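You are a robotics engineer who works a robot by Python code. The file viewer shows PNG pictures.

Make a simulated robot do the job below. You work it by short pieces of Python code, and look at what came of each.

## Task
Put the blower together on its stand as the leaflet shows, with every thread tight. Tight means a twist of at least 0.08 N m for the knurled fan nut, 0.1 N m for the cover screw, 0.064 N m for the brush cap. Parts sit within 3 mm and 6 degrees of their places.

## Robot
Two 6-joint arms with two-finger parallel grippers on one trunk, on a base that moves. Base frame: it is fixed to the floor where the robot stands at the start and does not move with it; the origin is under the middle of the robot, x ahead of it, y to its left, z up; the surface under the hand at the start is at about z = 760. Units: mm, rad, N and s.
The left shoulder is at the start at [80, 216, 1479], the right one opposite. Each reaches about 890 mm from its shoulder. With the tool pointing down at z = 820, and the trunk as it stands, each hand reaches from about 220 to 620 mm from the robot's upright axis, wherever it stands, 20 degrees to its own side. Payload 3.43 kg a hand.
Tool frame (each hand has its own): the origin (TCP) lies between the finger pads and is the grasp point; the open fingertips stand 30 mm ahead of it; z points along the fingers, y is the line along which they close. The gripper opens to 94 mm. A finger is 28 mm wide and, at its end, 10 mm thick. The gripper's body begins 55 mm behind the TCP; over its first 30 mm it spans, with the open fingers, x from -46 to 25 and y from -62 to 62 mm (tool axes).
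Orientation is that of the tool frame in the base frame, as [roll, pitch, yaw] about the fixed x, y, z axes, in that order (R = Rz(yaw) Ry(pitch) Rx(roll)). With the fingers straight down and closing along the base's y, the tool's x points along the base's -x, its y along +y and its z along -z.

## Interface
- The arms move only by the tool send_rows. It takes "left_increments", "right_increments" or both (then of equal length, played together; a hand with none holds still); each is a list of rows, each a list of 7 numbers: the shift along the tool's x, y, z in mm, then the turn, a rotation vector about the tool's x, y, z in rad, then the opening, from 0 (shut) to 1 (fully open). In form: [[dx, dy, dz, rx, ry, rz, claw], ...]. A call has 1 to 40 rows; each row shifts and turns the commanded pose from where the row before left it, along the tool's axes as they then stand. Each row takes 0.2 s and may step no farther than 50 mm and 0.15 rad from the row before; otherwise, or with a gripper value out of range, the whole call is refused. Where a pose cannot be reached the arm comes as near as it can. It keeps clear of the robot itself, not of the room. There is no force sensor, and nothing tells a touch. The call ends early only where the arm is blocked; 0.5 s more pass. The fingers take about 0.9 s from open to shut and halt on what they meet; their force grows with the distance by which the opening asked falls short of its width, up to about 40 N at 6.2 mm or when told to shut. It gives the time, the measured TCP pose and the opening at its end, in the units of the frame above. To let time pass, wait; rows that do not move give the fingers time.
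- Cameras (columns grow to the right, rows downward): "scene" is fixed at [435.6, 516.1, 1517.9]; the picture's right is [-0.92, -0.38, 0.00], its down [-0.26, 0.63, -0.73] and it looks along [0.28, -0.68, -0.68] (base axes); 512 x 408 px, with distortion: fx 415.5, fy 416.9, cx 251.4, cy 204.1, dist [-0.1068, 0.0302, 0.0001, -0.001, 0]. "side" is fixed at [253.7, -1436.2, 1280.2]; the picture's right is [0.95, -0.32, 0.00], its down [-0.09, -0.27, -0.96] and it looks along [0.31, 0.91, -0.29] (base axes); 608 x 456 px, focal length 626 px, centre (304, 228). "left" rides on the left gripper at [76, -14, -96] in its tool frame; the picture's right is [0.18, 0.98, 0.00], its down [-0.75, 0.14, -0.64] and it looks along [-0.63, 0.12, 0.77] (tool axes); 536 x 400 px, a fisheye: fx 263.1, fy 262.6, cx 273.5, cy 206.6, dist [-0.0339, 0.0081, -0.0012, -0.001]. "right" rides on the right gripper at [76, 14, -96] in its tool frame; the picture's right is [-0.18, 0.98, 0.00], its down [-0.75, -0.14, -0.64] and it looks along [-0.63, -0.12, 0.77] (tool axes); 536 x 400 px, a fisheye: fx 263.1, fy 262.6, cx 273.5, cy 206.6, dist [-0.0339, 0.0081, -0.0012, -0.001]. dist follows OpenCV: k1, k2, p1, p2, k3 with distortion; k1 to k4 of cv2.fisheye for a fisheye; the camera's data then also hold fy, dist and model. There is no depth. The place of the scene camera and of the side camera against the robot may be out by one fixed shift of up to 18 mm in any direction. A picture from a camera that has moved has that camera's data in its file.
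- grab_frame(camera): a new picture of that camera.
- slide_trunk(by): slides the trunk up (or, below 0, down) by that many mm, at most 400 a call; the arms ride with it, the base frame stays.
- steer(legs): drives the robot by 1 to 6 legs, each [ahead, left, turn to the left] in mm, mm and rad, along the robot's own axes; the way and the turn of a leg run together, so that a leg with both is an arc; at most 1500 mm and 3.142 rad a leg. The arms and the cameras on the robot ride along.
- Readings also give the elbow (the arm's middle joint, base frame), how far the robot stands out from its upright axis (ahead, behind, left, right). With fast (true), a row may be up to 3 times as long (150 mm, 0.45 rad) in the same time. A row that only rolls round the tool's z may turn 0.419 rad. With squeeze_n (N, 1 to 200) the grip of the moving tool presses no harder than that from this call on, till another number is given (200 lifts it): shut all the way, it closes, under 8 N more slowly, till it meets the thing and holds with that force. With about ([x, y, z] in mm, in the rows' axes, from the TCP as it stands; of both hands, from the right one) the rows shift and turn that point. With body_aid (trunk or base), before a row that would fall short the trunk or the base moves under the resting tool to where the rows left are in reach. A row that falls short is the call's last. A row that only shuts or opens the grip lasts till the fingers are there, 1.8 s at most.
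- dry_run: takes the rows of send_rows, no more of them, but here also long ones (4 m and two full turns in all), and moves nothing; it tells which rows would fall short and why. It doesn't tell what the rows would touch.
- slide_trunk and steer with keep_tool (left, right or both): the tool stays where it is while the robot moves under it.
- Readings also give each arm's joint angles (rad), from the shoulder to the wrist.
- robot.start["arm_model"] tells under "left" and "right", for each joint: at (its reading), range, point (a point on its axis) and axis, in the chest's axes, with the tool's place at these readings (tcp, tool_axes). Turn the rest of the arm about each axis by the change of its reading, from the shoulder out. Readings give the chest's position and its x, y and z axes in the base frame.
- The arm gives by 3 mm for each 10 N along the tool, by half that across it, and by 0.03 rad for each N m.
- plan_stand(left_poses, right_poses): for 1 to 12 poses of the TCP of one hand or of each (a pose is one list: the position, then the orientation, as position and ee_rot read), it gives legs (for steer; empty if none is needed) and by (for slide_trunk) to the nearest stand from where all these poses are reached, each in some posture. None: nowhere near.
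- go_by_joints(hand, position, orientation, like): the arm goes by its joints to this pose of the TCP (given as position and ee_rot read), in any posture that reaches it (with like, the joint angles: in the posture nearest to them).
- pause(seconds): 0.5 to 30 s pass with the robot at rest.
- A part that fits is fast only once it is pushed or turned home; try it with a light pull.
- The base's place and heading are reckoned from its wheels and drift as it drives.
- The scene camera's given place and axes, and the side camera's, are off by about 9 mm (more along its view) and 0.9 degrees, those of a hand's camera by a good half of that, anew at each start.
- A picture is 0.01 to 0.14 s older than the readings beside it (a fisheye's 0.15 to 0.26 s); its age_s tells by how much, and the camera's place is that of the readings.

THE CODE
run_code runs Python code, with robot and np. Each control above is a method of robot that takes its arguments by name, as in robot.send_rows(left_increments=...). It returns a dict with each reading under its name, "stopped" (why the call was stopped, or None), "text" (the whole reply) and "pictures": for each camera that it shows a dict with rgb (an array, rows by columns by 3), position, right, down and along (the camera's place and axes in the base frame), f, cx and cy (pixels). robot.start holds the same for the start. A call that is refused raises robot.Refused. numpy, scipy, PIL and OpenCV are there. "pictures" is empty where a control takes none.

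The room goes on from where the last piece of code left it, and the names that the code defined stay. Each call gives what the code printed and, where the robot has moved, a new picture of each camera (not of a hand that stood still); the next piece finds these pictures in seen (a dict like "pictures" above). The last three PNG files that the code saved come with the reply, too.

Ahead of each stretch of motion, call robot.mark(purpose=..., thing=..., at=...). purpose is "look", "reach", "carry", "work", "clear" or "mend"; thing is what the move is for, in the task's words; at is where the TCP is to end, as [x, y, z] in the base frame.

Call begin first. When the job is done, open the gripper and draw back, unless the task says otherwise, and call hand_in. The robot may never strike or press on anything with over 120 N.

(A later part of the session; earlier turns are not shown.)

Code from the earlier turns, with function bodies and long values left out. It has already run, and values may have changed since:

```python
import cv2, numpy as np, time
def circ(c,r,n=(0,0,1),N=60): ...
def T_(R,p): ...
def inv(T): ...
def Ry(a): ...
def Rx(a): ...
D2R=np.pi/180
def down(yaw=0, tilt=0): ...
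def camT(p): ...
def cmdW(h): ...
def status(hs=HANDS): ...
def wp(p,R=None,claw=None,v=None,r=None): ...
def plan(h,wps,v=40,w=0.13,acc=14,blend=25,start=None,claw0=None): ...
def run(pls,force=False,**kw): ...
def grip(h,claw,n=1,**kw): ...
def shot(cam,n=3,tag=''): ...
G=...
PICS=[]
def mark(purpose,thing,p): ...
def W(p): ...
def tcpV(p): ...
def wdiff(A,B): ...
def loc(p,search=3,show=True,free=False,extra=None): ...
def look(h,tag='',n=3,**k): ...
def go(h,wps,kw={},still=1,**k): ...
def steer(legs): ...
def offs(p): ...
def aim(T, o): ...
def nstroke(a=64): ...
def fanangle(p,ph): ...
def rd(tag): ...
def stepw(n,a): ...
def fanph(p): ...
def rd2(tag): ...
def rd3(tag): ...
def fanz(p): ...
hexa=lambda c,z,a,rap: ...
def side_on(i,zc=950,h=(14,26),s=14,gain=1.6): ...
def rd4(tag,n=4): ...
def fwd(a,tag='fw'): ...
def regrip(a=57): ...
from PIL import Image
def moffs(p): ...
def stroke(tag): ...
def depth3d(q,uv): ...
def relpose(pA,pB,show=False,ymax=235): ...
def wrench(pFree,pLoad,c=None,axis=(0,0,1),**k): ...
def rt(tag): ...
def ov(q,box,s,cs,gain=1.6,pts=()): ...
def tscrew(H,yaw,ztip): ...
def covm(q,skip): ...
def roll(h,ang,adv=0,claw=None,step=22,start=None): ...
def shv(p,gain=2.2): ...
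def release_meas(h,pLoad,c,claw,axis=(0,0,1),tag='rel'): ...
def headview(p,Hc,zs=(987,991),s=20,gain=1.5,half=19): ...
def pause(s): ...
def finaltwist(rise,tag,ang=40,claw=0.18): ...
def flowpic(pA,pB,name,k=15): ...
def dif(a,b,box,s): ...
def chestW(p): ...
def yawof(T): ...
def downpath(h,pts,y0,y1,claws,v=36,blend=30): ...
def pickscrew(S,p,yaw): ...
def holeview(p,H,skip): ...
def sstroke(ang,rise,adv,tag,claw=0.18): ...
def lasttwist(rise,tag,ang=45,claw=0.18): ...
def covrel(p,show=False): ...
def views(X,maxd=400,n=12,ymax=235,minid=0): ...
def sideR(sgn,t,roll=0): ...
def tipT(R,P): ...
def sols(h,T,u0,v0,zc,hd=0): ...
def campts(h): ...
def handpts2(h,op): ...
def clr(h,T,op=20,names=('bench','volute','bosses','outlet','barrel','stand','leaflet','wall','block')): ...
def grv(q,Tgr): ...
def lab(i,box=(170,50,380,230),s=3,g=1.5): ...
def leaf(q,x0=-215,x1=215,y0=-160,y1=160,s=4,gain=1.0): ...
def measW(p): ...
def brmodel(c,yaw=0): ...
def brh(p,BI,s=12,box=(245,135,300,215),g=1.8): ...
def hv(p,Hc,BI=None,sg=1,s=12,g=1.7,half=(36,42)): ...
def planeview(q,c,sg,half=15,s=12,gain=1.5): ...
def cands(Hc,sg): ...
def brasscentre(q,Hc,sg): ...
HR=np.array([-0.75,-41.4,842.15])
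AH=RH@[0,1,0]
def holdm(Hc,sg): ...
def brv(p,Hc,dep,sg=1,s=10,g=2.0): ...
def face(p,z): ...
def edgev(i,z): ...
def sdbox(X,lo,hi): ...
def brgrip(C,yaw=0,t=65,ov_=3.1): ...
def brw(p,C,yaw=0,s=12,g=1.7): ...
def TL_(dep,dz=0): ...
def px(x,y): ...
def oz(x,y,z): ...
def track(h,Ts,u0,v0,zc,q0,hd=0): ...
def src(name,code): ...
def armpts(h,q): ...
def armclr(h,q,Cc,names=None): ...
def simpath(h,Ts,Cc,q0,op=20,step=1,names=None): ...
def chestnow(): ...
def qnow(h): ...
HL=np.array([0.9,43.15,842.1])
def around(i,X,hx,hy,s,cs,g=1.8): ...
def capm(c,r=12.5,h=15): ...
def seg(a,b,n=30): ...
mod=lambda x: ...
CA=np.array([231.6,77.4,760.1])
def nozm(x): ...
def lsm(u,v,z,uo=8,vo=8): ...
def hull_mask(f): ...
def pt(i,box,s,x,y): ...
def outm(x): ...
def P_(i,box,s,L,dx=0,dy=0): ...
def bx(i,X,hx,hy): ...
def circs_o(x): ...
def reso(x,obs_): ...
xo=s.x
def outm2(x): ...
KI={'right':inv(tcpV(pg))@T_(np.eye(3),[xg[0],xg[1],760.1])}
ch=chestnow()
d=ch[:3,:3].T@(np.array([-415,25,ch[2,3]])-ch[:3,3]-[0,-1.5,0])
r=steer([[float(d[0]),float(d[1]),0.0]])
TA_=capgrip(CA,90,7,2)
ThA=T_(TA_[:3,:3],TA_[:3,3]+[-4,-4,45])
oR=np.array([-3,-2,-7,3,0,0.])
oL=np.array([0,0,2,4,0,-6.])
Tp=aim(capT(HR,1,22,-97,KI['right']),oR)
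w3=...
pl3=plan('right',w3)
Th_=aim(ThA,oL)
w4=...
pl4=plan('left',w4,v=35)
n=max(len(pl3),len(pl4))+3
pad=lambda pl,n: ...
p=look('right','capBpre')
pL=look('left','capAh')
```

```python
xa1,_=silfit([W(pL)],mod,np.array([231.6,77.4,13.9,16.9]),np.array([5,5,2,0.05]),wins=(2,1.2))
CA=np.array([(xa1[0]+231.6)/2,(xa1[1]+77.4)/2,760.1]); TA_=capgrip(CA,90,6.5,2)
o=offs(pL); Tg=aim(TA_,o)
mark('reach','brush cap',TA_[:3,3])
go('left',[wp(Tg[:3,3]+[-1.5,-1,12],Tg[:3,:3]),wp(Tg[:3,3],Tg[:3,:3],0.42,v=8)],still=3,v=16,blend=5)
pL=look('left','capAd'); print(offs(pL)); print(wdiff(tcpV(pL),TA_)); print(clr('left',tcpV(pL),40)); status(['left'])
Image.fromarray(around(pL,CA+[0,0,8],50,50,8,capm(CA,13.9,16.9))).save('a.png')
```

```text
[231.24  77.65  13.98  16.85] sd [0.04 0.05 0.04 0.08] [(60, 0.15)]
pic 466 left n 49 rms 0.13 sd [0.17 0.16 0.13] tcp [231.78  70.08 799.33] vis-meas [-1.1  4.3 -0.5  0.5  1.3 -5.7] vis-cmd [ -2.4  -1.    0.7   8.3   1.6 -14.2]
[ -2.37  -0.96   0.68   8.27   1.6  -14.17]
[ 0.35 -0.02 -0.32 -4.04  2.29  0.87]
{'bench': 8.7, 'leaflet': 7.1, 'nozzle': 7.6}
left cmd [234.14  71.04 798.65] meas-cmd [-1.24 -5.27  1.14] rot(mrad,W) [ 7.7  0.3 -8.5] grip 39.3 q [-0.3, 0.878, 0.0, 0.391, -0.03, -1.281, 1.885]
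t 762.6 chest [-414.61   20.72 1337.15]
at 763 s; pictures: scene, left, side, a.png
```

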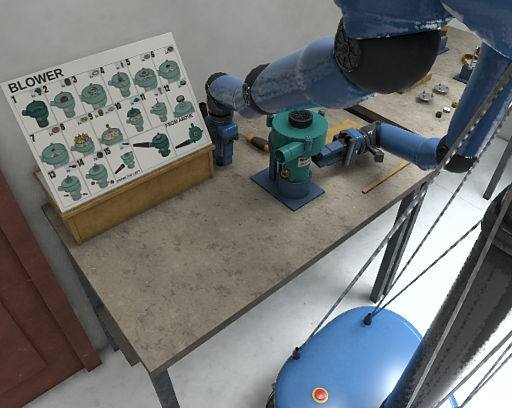

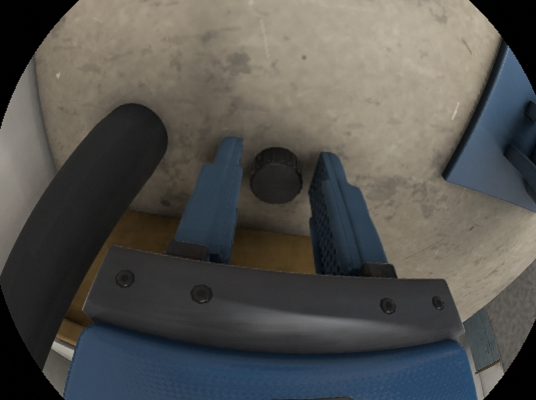

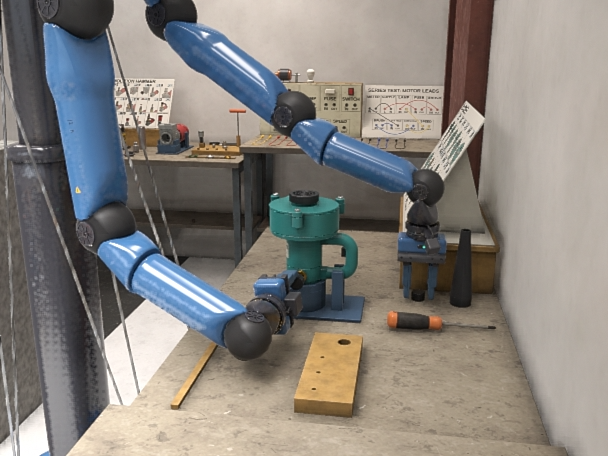

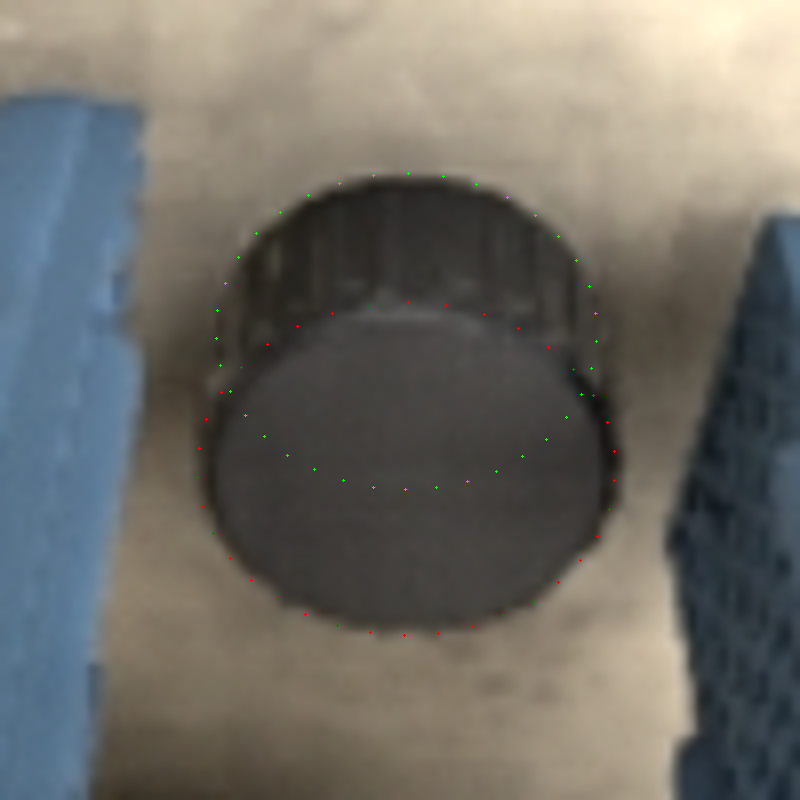

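```python
grip('left',0,1); grip('left',0,3)
pgL=look('left','capAg'); print(offs(pgL),G['r']['left_grip_width'])
xgL,E=silfit([W(pgL)],mod,np.array([CA[0],CA[1],13.93,16.86]),np.array([1,2,0.02,0.02]),wins=(2.5,1.5,1.2),masks=[lambda E:abs(E[:,0]-276.5)<18])
Image.fromarray(around(pgL,CA+[0,0,8],50,50,8,capm(xgL,13.9,16.9))).save('a.png')
KI['left']=inv(tcpV(pgL))@T_(np.eye(3),[xgL[0],xgL[1],760.1]); print(KI['left'].round(3))
Tc=cmdW('left'); TpL=capT(HL,-1,22,-97,KI['left']); print(TpL.round(2))
w5=[wp(Tc[:3,3]+[-4,-3,35],Tc[:3,:3]),wp([205,62,895],Ry(-3*D2R)@Tc[:3,:3]),wp([150,105,925],Ry(-8*D2R)@down(75)),wp([85,165,900],Rx(-25*D2R)@Ry(-8*D2R)@down(120)),wp(capT(HL,-1,55,-97,KI['left'])[:3,3]+[0,0,10],Rx(12*D2R)@TpL[:3,:3]),wp(TpL[:3,3],TpL[:3,:3])]
pl5=plan('left',w5,v=30); q=simpath('left',[a for a,b in pl5],chestnow(),qnow('left'),28,1)
q=simpath('left',[capT(HL,-1,-4,r_,KI['left']) for r_ in range(-110,111,10)],chestnow(),q,28,2)
```

```text
pic 467 left n 80 rms 0.1 sd [0.12 0.16 0.11] tcp [231.94  70.05 800.24] vis-meas [-1.5  3.2 -0.7  2.3  1.3 -6.4] vis-cmd [ -2.2  -1.    1.6  10.    1.6 -14.8]
[ -2.2   -0.99   1.59  10.     1.62 -14.83] 26.4
[231.8   77.74  13.92  16.86] sd [0.09 0.05 0.02 0.02] [(26, 0.14)]
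[[ 0.   -1.   -0.03 -6.37]
 [-1.   -0.    0.    0.04]
 [-0.    0.03 -1.   40.37]
 [ 0.    0.    0.    1.  ]]
[[  0.99   0.12  -0.05   9.81]
 [ -0.05  -0.    -1.   105.12]
 [ -0.12   0.99   0.01 841.03]
 [  0.     0.     0.     1.  ]]
0 [233.  70. 806.] e 0.0 m 0.47 j3 dq 0.00 [-0.29  0.83  0.    0.51 -0.02 -1.34  1.88] {'bench': 15.7, 'leaflet': 6.1, 'nozzle': 6.9} {'volute': 49, 'bosses': 38, 'leaflet': 6, 'nozzle': 30}
1 [230.  69. 827.] e 0.0 m 0.54 j5 dq 0.18 [-0.3   0.77  0.    0.69 -0.02 -1.47  1.88] {'leaflet': 13.3, 'nozzle': 11.6} {'volute': 44, 'bosses': 38, 'outlet': 54, 'leaflet': 13, 'nozzle': 41}
2 [222.  66. 854.] e 0.0 m 0.40 j5 dq 0.22 [-0.31  0.7   0.    0.91 -0.03 -1.6   1.89] {'leaflet': 16.0, 'nozzle': 23.9} {'volute': 38, 'bosses': 39, 'outlet': 43, 'leaflet': 16}
3 [210.  64. 881.] e 0.0 m 0.30 j5 dq 0.19 [-0.32  0.64  0.    1.1  -0.03 -1.71  1.9 ] {'leaflet': 18.0} {'volute': 37, 'bosses': 43, 'outlet': 36, 'leaflet': 18}
4 [194.  71. 900.] e 0.0 m 0.21 j5 dq 0.18 [-0.32  0.57  0.    1.28 -0.04 -1.79  1.84] {} {'volute': 38, 'bosses': 51, 'outlet': 28, 'leaflet': 41}
5 [173.  87. 912.] e 0.0 m 0.15 j5 dq 0.18 [-0.3   0.48  0.    1.47 -0.04 -1.85  1.71] {'leaflet': 23.7} {'volute': 45, 'bosses': 54, 'outlet': 23}
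6 [154. 102. 921.] e 0.0 m 0.11 j5 dq 0.14 [-0.28  0.41  0.    1.61 -0.03 -1.9   1.62] {'leaflet': 19.1} {'volute': 57, 'outlet': 27}
7 [142. 112. 922.] e 0.0 m 0.09 j5 dq 0.06 [-0.25  0.37  0.    1.67  0.02 -1.91  1.66] {} {'outlet': 34}
8 [133. 120. 919.] e 0.0 m 0.09 j5 dq 0.10 [-0.21  0.34  0.    1.7   0.09 -1.92  1.76] {} {'outlet': 42}
9 [125. 129. 915.] e 0.0 m 0.09 j5 dq 0.10 [-0.16  0.31  0.    1.74  0.16 -1.92  1.85] {} {'outlet': 52}
10 [116. 137. 912.] e 0.0 m 0.10 j5 dq 0.09 [-0.12  0.28  0.    1.77  0.23 -1.91  1.95] {} {}
11 [107. 145. 908.] e 0.0 m 0.11 j5 dq 0.09 [-0.08  0.24  0.    1.8   0.29 -1.9   2.04] {} {}
12 [ 98. 153. 905.] e 0.0 m 0.13 j5 dq 0.09 [-0.03  0.2   0.    1.83  0.36 -1.88  2.12] {} {}
13 [ 90. 160. 902.] e 0.0 m 0.15 j5 dq 0.08 [ 0.01  0.16  0.    1.85  0.42 -1.86  2.21] {} {}
14 [ 82. 163. 898.] e 0.0 m 0.15 j5 dq 0.08 [ 0.05  0.15  0.    1.84  0.49 -1.86  2.29] {} {}
15 [ 76. 162. 894.] e 0.0 m 0.13 j5 dq 0.08 [ 0.07  0.15  0.    1.81  0.56 -1.88  2.37] {} {}
16 [ 69. 159. 890.] e 0.0 m 0.11 j5 dq 0.08 [ 0.1   0.16  0.    1.76  0.64 -1.9   2.44] {} {}
17 [ 63. 157. 886.] e 0.0 m 0.09 j5 dq 0.08 [ 0.12  0.16  0.    1.72  0.72 -1.91  2.52] {} {}
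18 [ 57. 155. 881.] e 0.0 m 0.09 j5 dq 0.08 [ 0.15  0.15  0.    1.67  0.79 -1.92  2.59] {} {}
19 [ 50. 153. 877.] e 0.0 m 0.08 j5 dq 0.07 [ 0.17  0.15  0.    1.63  0.86 -1.92  2.66] {} {}
20 [ 44. 150. 873.] e 0.0 m 0.08 j5 dq 0.07 [ 0.19  0.14  0.    1.58  0.94 -1.92  2.73] {} {}
21 [ 38. 148. 869.] e 0.0 m 0.09 j5 dq 0.07 [ 0.21  0.13  0.    1.54  1.01 -1.92  2.79] {} {}
22 [ 31. 146. 865.] e 0.0 m 0.10 j5 dq 0.07 [ 0.23  0.12  0.    1.49  1.08 -1.91  2.85] {} {}
23 [ 25. 143. 861.] e 0.0 m 0.09 j6 dq 0.07 [ 0.25  0.11  0.    1.44  1.15 -1.9   2.91] {} {}
24 [ 19. 141. 857.] e 0.0 m 0.03 j6 dq 0.07 [ 0.26  0.09  0.    1.4   1.22 -1.88  2.97] {} {}
25 [ 13. 137. 852.] e 0.0 m -0.02 j6 dq 0.07 [ 0.27  0.08  0.    1.35  1.29 -1.87  3.02] {} {}
26 [ 10. 124. 847.] e 0.0 m 0.01 j6 dq 0.09 [ 0.25  0.08  0.    1.26  1.38 -1.84  3.  ] {} {'bench': 55}
27 [ 10. 110. 843.] e 0.0 m 0.06 j6 dq 0.10 [ 0.22  0.1   0.    1.16  1.46 -1.82  2.94] {'bench': 19.1} {'bench': 38}
28 [ 10. 105. 841.] e 0.0 m 0.09 j6 dq 0.04 [ 0.21  0.11  0.    1.12  1.49 -1.82  2.91] {'bench': 15.7} {'bench': 30}
0 [  9.  79. 839.] e 0.0 m -0.14 j6 dq 0.00 [ 0.14  0.09  0.    1.13  1.52 -1.75  3.14] {'bench': 11.1, 'barrel': 14.7, 'stand': 6.7} {'bench': 27}
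2 [  9.  79. 842.] e 0.0 m 0.20 j6 dq 0.17 [ 0.13  0.09  0.    1.15  1.51 -1.75  2.81] {'bench': 19.6, 'barrel': 15.0, 'stand': 7.0} {'bench': 31}
4 [  9.  79. 845.] e 0.0 m 0.26 j5 dq 0.17 [ 0.13  0.08  0.    1.18  1.5  -1.75  2.47] {'bench': 18.1, 'barrel': 14.9, 'stand': 7.3} {'bench': 36}
6 [  8.  79. 847.] e 0.0 m 0.27 j5 dq 0.17 [ 0.14  0.07  0.    1.21  1.5  -1.74  2.14] {'bench': 24.1, 'barrel': 14.5, 'stand': 7.7} {'bench': 41}
8 [  6.  79. 849.] e 0.0 m 0.28 j5 dq 0.17 [ 0.14  0.05  0.    1.24  1.49 -1.73  1.81] {'barrel': 14.5, 'stand': 9.2} {'bench': 44}
10 [  3.  79. 850.] e 0.0 m 0.28 j5 dq 0.17 [ 0.14  0.04  0.    1.26  1.49 -1.72  1.47] {'barrel': 15.6, 'stand': 12.3} {'bench': 46}
12 [  0.  79. 850.] e 0.0 m 0.29 j5 dq 0.17 [ 0.14  0.02  0.    1.28  1.5  -1.71  1.12] {'barrel': 15.4, 'stand': 12.4} {'bench': 46}
14 [ -2.  79. 849.] e 0.0 m 0.30 j5 dq 0.18 [ 0.14  0.01  0.    1.29  1.5  -1.71  0.77] {'barrel': 14.4, 'stand': 9.4} {'bench': 45}
16 [ -4.  79. 847.] e 0.0 m 0.31 j5 dq 0.18 [ 0.15  0.    0.    1.29  1.51 -1.7   0.41] {'bench': 24.5, 'barrel': 14.4, 'stand': 7.9} {'bench': 42}
18 [ -6.  79. 845.] e 0.0 m 0.31 j5 dq 0.18 [ 0.15  0.    0.    1.28  1.52 -1.7   0.05] {'bench': 18.6, 'barrel': 14.8, 'stand': 7.4} {'bench': 37}
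20 [ -6.  79. 842.] e 0.0 m 0.31 j5 dq 0.18 [ 0.15  0.    0.    1.26  1.53 -1.7  -0.31] {'bench': 20.2, 'barrel': 15.1, 'stand': 7.2} {'bench': 33}
22 [ -6.  79. 840.] e 0.0 m 0.30 j5 dq 0.18 [ 0.15  0.01  0.    1.23  1.53 -1.7  -0.68] {'bench': 11.8, 'barrel': 14.9, 'stand': 6.9} {'bench': 28}
at 764 s; pictures: scene, left, side, a.png
```

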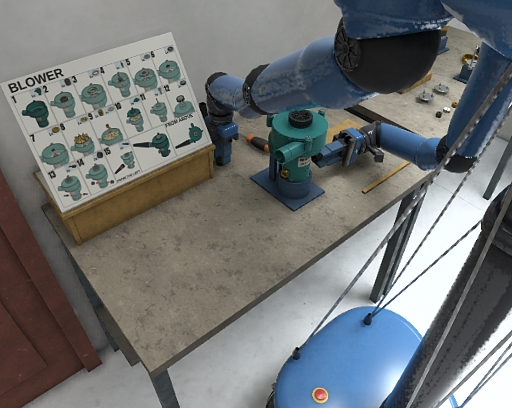

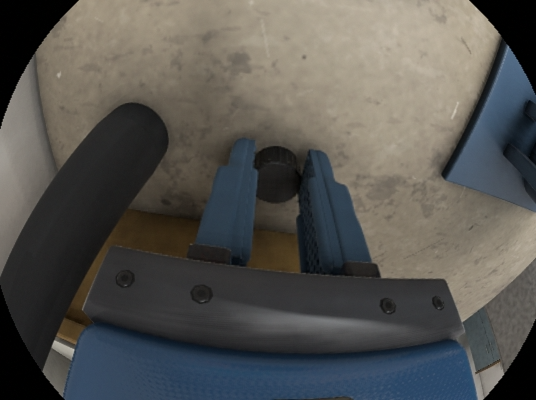

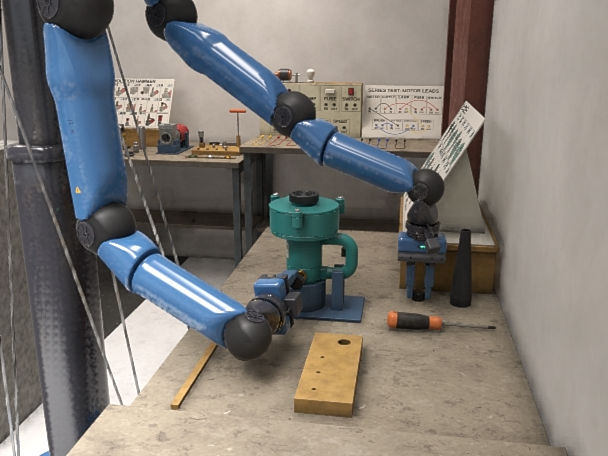

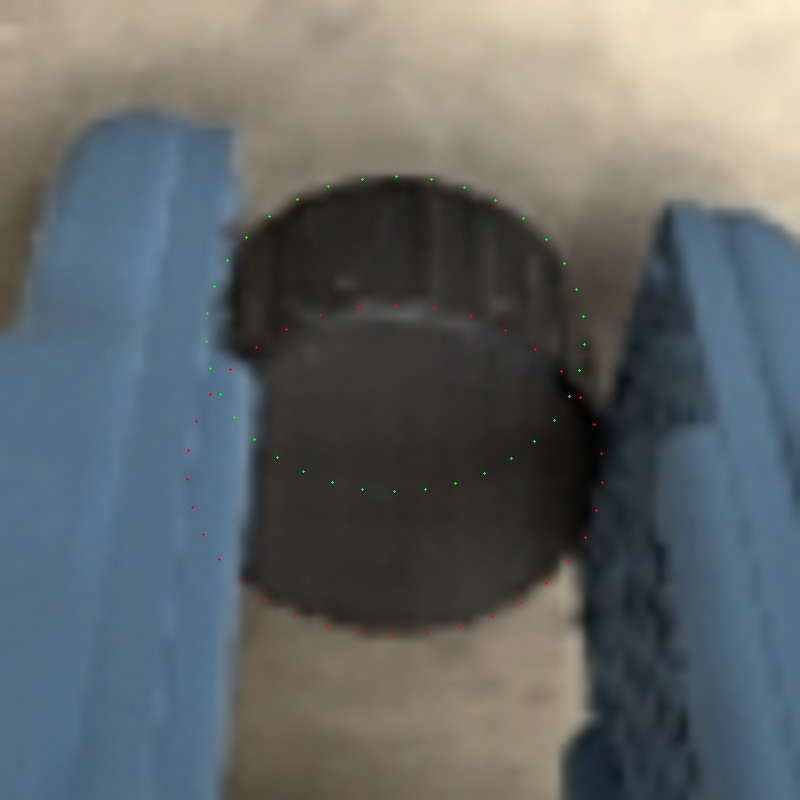

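```python
oL=np.array([-1,0,1.5,4,0,-8.])
TpL=aim(capT(HL,-1,24,-88,KI['left']),oL)
w5=[wp(Tc[:3,3]+[-5,-4,35],Tc[:3,:3],v=18),wp([205,62,895],Ry(-3*D2R)@Tc[:3,:3]),wp([150,105,925],Ry(-8*D2R)@down(78)),wp([85,165,900],Rx(-25*D2R)@Ry(-8*D2R)@down(112)),wp(capT(HL,-1,55,-88,KI['left'])[:3,3]+[0,0,10],Rx(12*D2R)@TpL[:3,:3]),wp(TpL[:3,3],TpL[:3,:3],v=20)]
pl5=plan('left',w5,v=35); q=simpath('left',[a for a,b in pl5],chestnow(),qnow('left'),28,3)
mark('carry','brush cap',capT(HL,-1,0,-88,KI['left'])[:3,3])
run({'left':pad(pl5,len(pl5)+4)})
pL=look('left','capApre'); p=look('right','capBpre2'); print(offs(p),offs(pL)); status()
print((tcpV(pL)@KI['left'])[:3,3]-HL,(tcpV(p)@KI['right'])[:3,3]-HR)
Image.fromarray(np.hstack([around(p,HR-AH*12,50,50,8,holdm(HR,1)+capcirc(tcpV(p)@KI['right'])),around(pL,HL+AH*12,50,50,8,holdm(HL,-1)+capcirc(tcpV(pL)@KI['left']),2.4)])).save('a.png')
```

```text
0 [233.  70. 806.] e 0.0 m 0.47 j3 dq 0.00 [-0.29  0.83  0.    0.51 -0.02 -1.34  1.88] {'bench': 15.5, 'leaflet': 6.3, 'nozzle': 7.1} {'volute': 49, 'bosses': 38, 'leaflet': 6, 'nozzle': 30}
3 [216.  64. 867.] e 0.0 m 0.35 j5 dq 0.20 [-0.31  0.67  0.    1.01 -0.03 -1.66  1.9 ] {'leaflet': 17.7} {'volute': 37, 'bosses': 40, 'outlet': 39, 'leaflet': 18}
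6 [155. 101. 921.] e 0.0 m 0.11 j5 dq 0.17 [-0.28  0.42  0.    1.6  -0.03 -1.89  1.67] {'leaflet': 18.4} {'volute': 56, 'outlet': 26}
9 [120. 133. 913.] e 0.0 m 0.10 j5 dq 0.08 [-0.14  0.29  0.    1.76  0.19 -1.91  1.87] {} {'outlet': 58}
12 [ 89. 161. 901.] e 0.0 m 0.15 j5 dq 0.08 [ 0.02  0.16  0.    1.85  0.43 -1.85  2.09] {} {}
15 [ 68. 159. 889.] e 0.0 m 0.11 j5 dq 0.08 [ 0.1   0.15  0.    1.76  0.65 -1.9   2.31] {} {}
18 [ 49. 152. 877.] e 0.0 m 0.09 j5 dq 0.07 [ 0.17  0.15  0.    1.63  0.88 -1.92  2.53] {} {}
21 [ 31. 145. 865.] e 0.0 m 0.10 j5 dq 0.07 [ 0.23  0.12  0.    1.49  1.09 -1.9   2.72] {} {}
24 [ 13. 137. 853.] e 0.0 m 0.13 j6 dq 0.06 [ 0.28  0.07  0.    1.36  1.29 -1.86  2.87] {} {}
27 [ 11. 111. 842.] e 0.0 m 0.19 j5 dq 0.08 [ 0.22  0.1   0.    1.16  1.46 -1.82  2.78] {'bench': 20.3} {'bench': 37}
28 [ 11. 107. 841.] e 0.0 m 0.19 j5 dq 0.03 [ 0.21  0.11  0.    1.12  1.49 -1.81  2.76] {'bench': 17.3} {'bench': 30}
pic 468 left n 0 rms None sd [0.66 0.66 0.65] tcp [ 11.06 104.14 842.41] vis-meas [-0.   0.5 -0.3 -0.2 -0.1  0.3] vis-cmd [  0.1  -3.    1.7   4.7   3.1 -13.3]
pic 469 right n 28 rms 0.08 sd [0.23 0.23 0.24] tcp [ -16.13 -101.54  842.05] vis-meas [-0.7  4.  -0.5 -0.1  0.2 -1.9] vis-cmd [-4.6 -1.8 -5.5 -0.8 -0.4 -7. ]
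[-4.64 -1.78 -5.53 -0.76 -0.45 -6.96] [  0.13  -2.98   1.68   4.72   3.1  -13.34]
left cmd [ 10.93 107.12 840.73] meas-cmd [ 0.17 -3.45  2.01] rot(mrad,W) [  4.9   3.2 -13.7] grip 26.4 q [0.202, 0.108, 0.0, 1.131, 1.484, -1.815, 2.768]
right cmd [-11.49 -99.77 847.58] meas-cmd [-3.91 -5.76 -5.01] rot(mrad,W) [-0.7 -0.7 -5. ] grip 26.5 q [0.368, -0.037, 0.0, 1.293, 1.504, -1.799, -0.443]
t 771.0 chest [-414.39   20.73 1337.15]
[ 1.42 21.06  0.18] [ -1.84 -21.86   1.34]
at 771 s; pictures: scene, left, side, a.png
```

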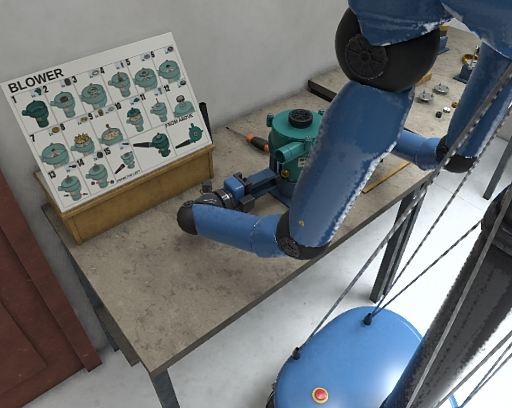

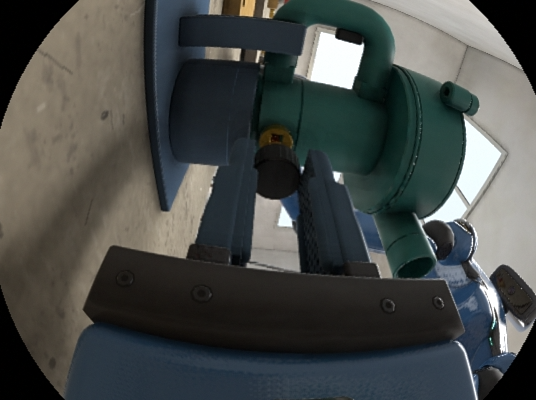

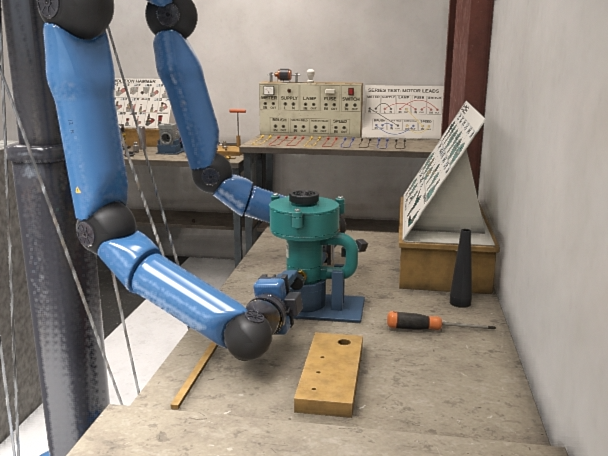

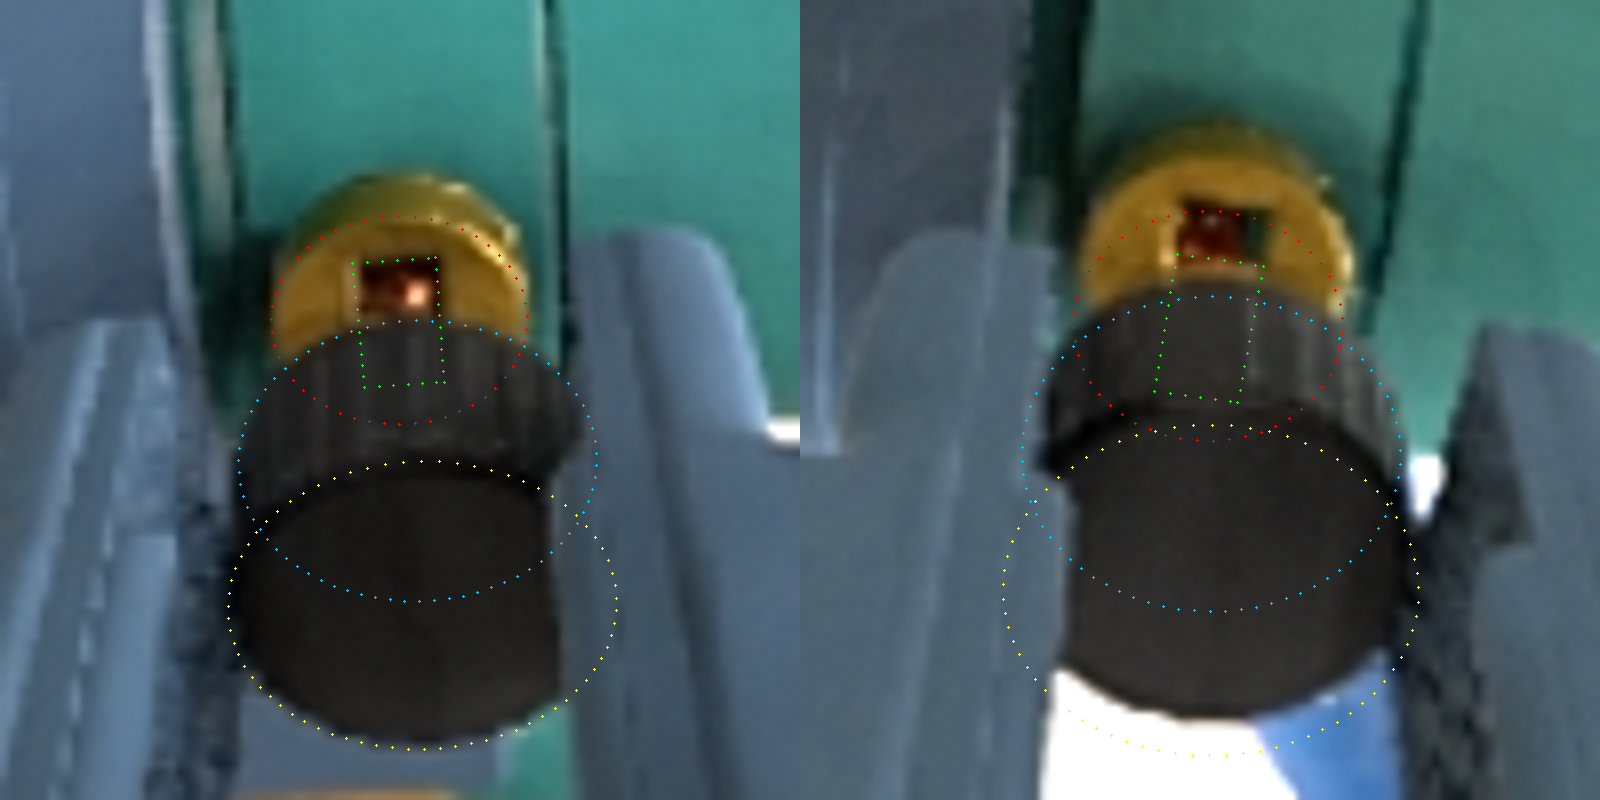

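```python
box=(235,125,320,215)
Image.fromarray(np.hstack([ov(W(x),box,10,capcirc(tcpV(x)@KI['left']),gain=g) for x,g in ((pgL,1.8),(pL,2.6))])).save('a.png')
print((inv(tcpV(pgL))@camT(W(pgL))).round(4)); print((inv(tcpV(pL))@camT(W(pL))).round(4))
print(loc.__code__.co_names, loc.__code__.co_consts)
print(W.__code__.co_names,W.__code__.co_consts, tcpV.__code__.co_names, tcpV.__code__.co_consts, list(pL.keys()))
```

```text
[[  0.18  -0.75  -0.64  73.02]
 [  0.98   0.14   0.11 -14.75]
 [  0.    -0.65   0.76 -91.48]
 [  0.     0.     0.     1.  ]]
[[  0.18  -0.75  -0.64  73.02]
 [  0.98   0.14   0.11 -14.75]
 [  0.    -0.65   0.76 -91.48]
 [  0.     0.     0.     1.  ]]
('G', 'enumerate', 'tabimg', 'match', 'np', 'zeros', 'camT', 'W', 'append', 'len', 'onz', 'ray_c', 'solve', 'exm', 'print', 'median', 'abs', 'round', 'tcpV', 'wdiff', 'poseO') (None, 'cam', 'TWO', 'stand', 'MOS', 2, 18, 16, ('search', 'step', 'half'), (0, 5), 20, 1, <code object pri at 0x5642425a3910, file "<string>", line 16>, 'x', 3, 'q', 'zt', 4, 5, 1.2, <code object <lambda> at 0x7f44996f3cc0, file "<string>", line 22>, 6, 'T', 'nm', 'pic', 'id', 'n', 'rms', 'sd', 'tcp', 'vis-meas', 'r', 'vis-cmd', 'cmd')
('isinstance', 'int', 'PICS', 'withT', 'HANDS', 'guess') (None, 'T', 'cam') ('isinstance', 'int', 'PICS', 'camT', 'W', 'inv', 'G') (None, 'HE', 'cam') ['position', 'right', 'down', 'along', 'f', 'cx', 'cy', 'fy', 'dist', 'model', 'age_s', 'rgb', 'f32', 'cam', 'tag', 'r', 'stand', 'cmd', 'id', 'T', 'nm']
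at 771 s; pictures: a.png
```

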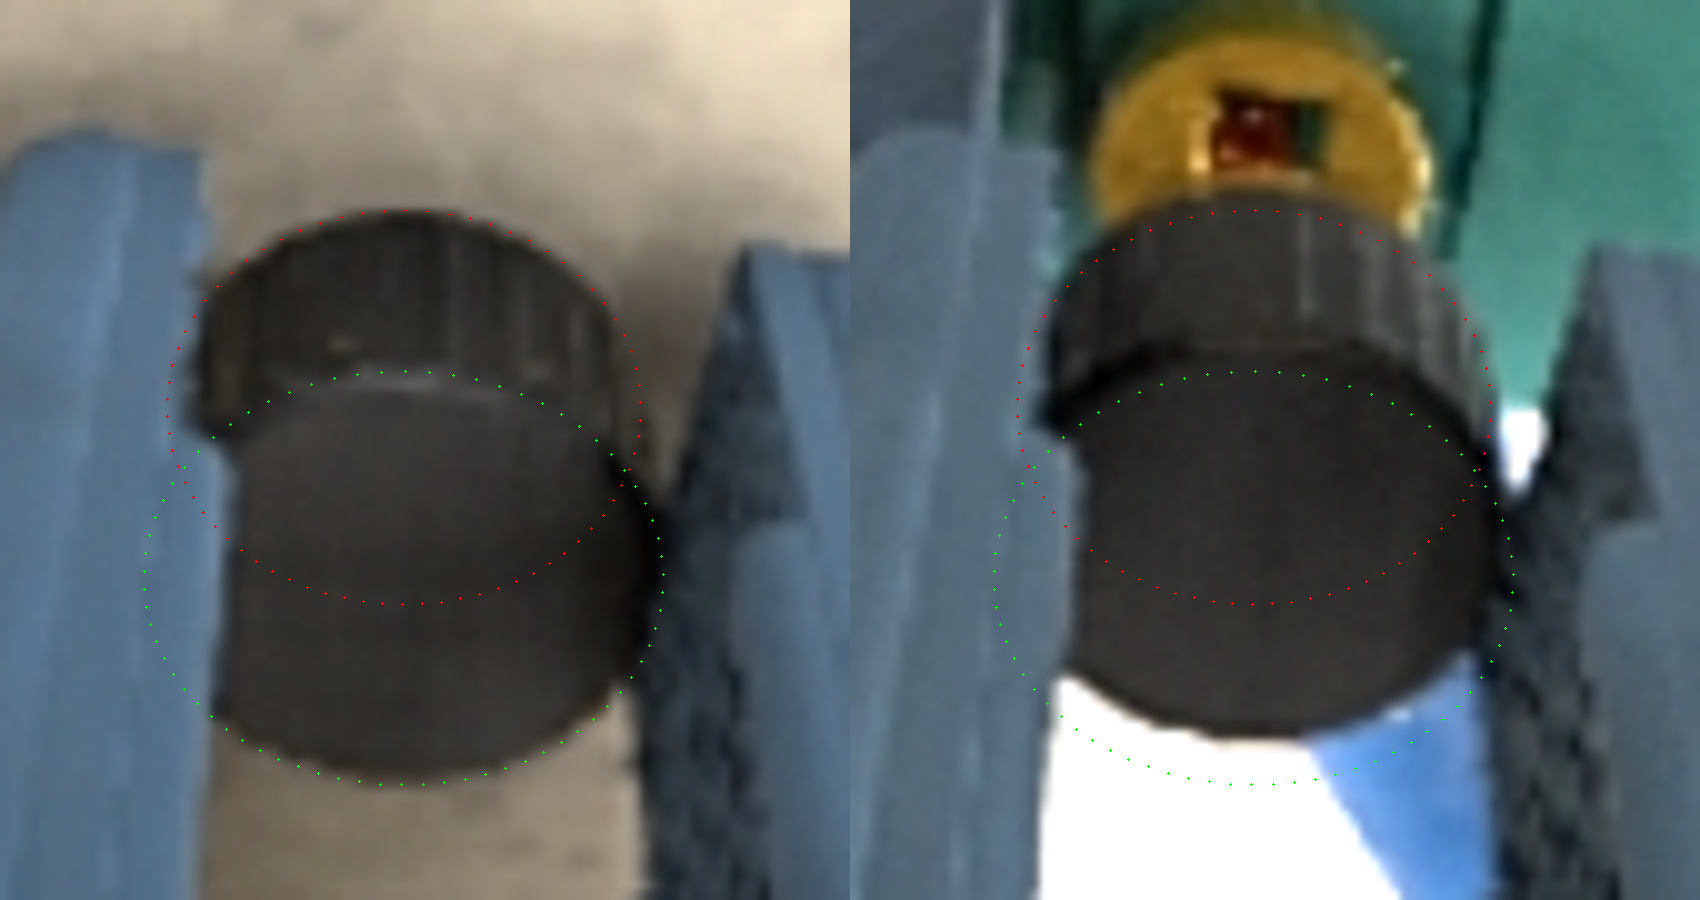

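```python
src('libF','''
def toolcam(p): return withT(W(p),G['HE'][p['cam']])
def arcpts(q,T,z,r,a0,a1,n):
    a=np.linspace(a0,a1,n)*D2R; P=lambda a,r: ap(T,np.c_[r*np.cos(a),r*np.sin(a),np.full(len(a),z)])
    X=np.array(proj(q,P(a,r))); t=np.array(proj(q,P(a+0.01,r)))-X; t/=np.linalg.norm(t,axis=1)[:,None]; N=np.c_[t[:,1],-t[:,0]]
    N*=np.sign(((np.array(proj(q,P(a,r+0.2)))-X)*N).sum(1))[:,None]; return X,N
def coledge(f,X,N,win,minc=3):
    t=np.arange(-win-2,win+2.01,0.125); out=[];ok=[]
    for x,n in zip(X,N):
        pr=np.array([map_coordinates(f[...,c],[x[1]+t*n[1],x[0]+t*n[0]],order=3,mode='nearest',prefilter=False) for c in range(3)]); d=np.linalg.norm(np.gradient(pr,t,axis=1),axis=0)
        m=abs(t)<=win; k=np.argmax(np.where(m,d,-1e9)); w=np.clip(d-0.5*d[k],0,None)*(abs(t-t[k])<1.3)
        if d[k]<minc or abs(t[k])>win-0.1: out.append(x); ok.append(False); continue
        out.append(x+n*(w*t).sum()/w.sum()); ok.append(True)
    return np.array(out),np.array(ok)
def curvedist(q,P,E):
    Pp=np.array(proj(q,P)); j=np.linalg.norm(E[:,None]-Pp[None],axis=2).argmin(1); t=Pp[np.minimum(j+1,len(Pp)-1)]-Pp[np.maximum(j-1,0)]; t/=np.linalg.norm(t,axis=1)[:,None]
    e=E-Pp[j]; return e[:,0]*t[:,1]-e[:,1]*t[:,0]
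def capframe(K):
    xk=K[:3,:3].T@np.array([1,0,0.]); return K@T_(Rz(np.arctan2(xk[1],xk[0])),[0,0,0])
def fitcap(p,K,arcs,wins=(4,2,1.2),sig=(3,0.15,3,0.3,60,0.01),show=True):
    q=toolcam(p); K=capframe(K); x=np.zeros(6)
    def TT(x): return T_(np.eye(3),x[:3])@K@T_(np.eye(3),[0,0,12])@T_(Rot.from_rotvec(x[3:]*1e-3).as_matrix(),[0,0,0])@T_(np.eye(3),[0,0,-12])
    for win in wins:
        Es=[]
        for z,r,a0,a1,n in arcs:
            X,N=arcpts(q,TT(x),z,r,a0,a1,n); E,ok=coledge(p['f32'],X,N,win); Es.append(E[ok])
        def res(y): return np.concatenate([curvedist(q,ap(TT(y),circ([0,0,a[0]],a[1],N=400)),E)/0.2 for a,E in zip(arcs,Es) if len(E)]+[y/np.array(sig)])
        s=least_squares(res,x,loss='soft_l1'); x=s.x
    if show: print('cap dx',x.round(2),'sd',np.sqrt(np.diag(np.linalg.inv(s.jac.T@s.jac))).round(2),[len(E) for E in Es],np.median(abs(s.fun)).round(2))
    return TT(x),Es
def dots(q,box,s,cs,Es,gain=2):
    im=Image.fromarray(ov(q,box,s,cs,gain=gain)); d=ImageDraw.Draw(im)
    for E in Es:
        for u in E:
            x,y=(u[0]-box[0]+0.5)*s,(u[1]-box[1]+0.5)*s; d.ellipse([x-2,y-2,x+2,y+2],outline=(255,255,255))
    return np.array(im)
''')
print(capframe(KI['left']).round(2))
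arcsL=[(0,13.9,-80,50,26),(16.9,13.5,-75,55,20),(16.9,13.5,135,245,26)]
ims=[]
for x,g in ((pgL,1.8),(pL,2.6)):
    K,Es=fitcap(x,KI['left'],arcsL); print(K[:3,2:].T.round(3)); ims.append(dots(toolcam(x),box,10,capcirc(K),Es,g))
Image.fromarray(np.hstack(ims)).save('a.png')
```

```text
[[ 1.   -0.   -0.03 -6.37]
 [ 0.   -1.    0.    0.04]
 [-0.03 -0.   -1.   40.37]
 [ 0.    0.    0.    1.  ]]
cap dx [ 0.62  0.03 -0.9   0.05 37.89 -0.  ] sd [0.11 0.06 0.17 0.31 3.6  0.01] [26, 16, 26] 0.74
[[ 0.01  0.   -1.  ]
 [-6.21  0.07 39.48]]
cap dx [-0.21  0.1   3.37  0.04 -0.86 -0.  ] sd [0.12 0.05 0.18 0.3  6.12 0.01] [25, 12, 26] 0.87
[[-0.03  0.   -1.  ]
 [-6.58  0.14 43.74]]
at 771 s; pictures: a.png
```

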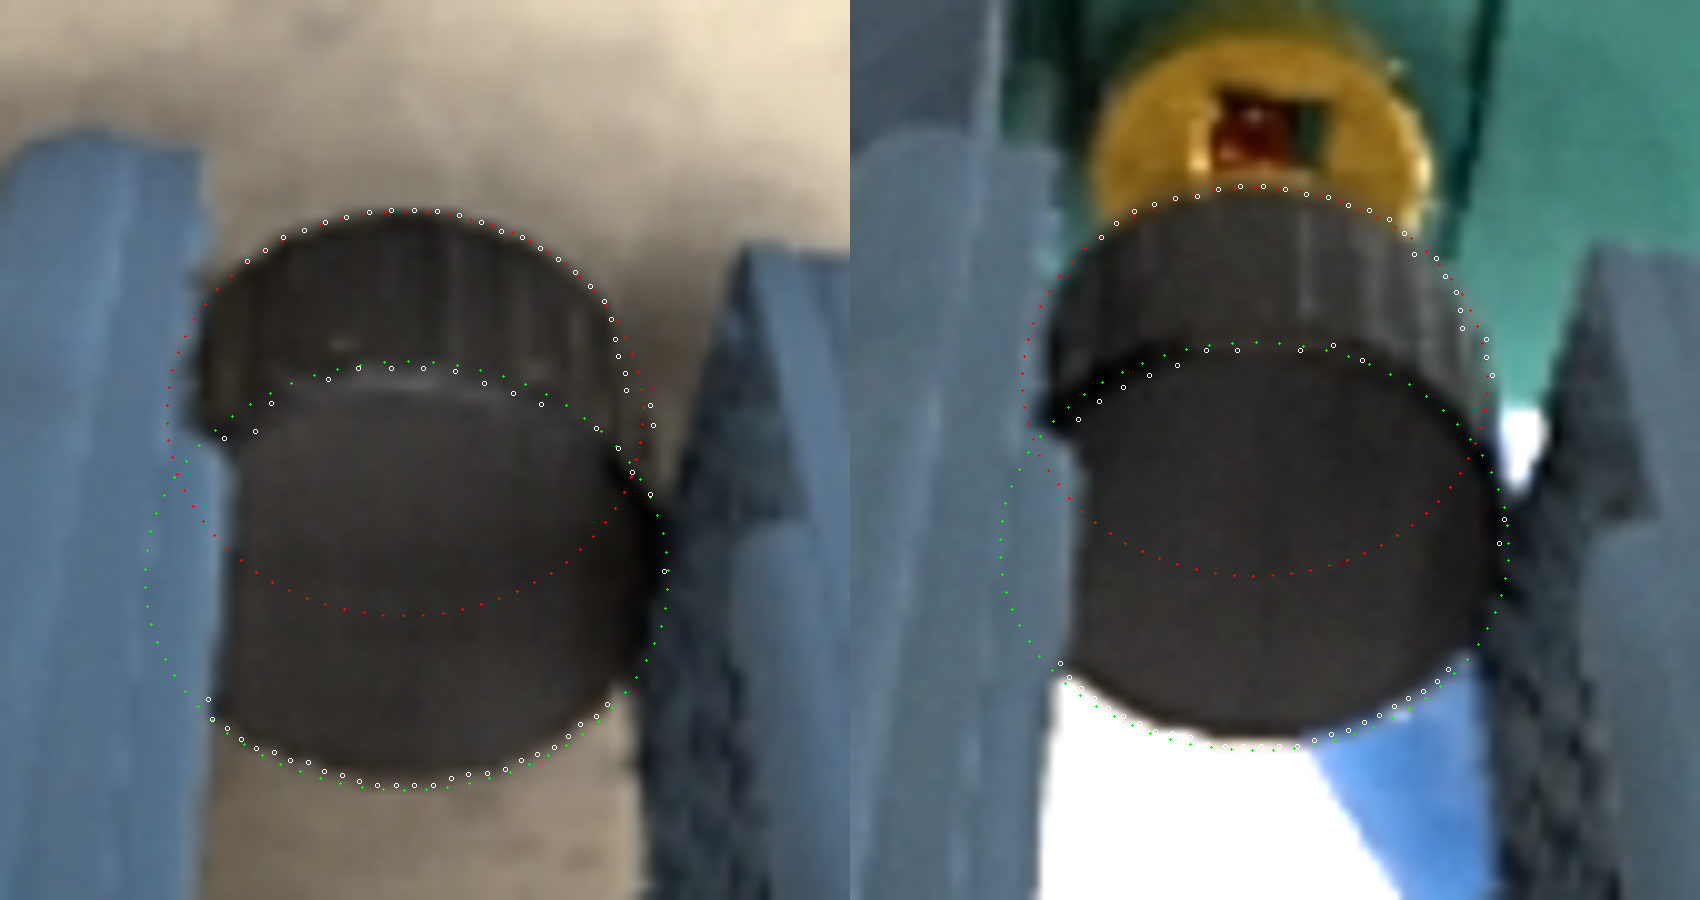

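```python
C0=np.array([0.1,0.85])
def hc(z,r,N=120,c=C0): return circ([c[0],c[1],z],r,N=N)
plate=np.array([[-58,-57,767],[115,-57,767],[115,58,767],[-58,58,767],[-58,-57,767.]])
cs=[np.vstack([hc(852.5,33),hc(829,33),hc(930,68),hc(922,68),hc(970,68)]),np.vstack([hc(824,42),hc(767,42)]),np.vstack([seg(plate[k],plate[k+1],50) for k in range(4)]),np.vstack(holdm(HL,-1)+holdm(HR,1)+outm2(xo)[2:])]
PI={q['id']:q for q in PICS if 'id' in q}
Image.fromarray(ov(W(pL),(120,0,500,290),5,cs,gain=2.4)).save('a.png')
Image.fromarray(ov(W(p),(110,0,490,290),5,cs,gain=1.8)).save('b.png')
Image.fromarray(ov(W(PI[457]),(70,0,450,230),5,cs,gain=2.0)).save('c.png')
```

```text
at 771 s; pictures: a.png, b.png, c.png
```

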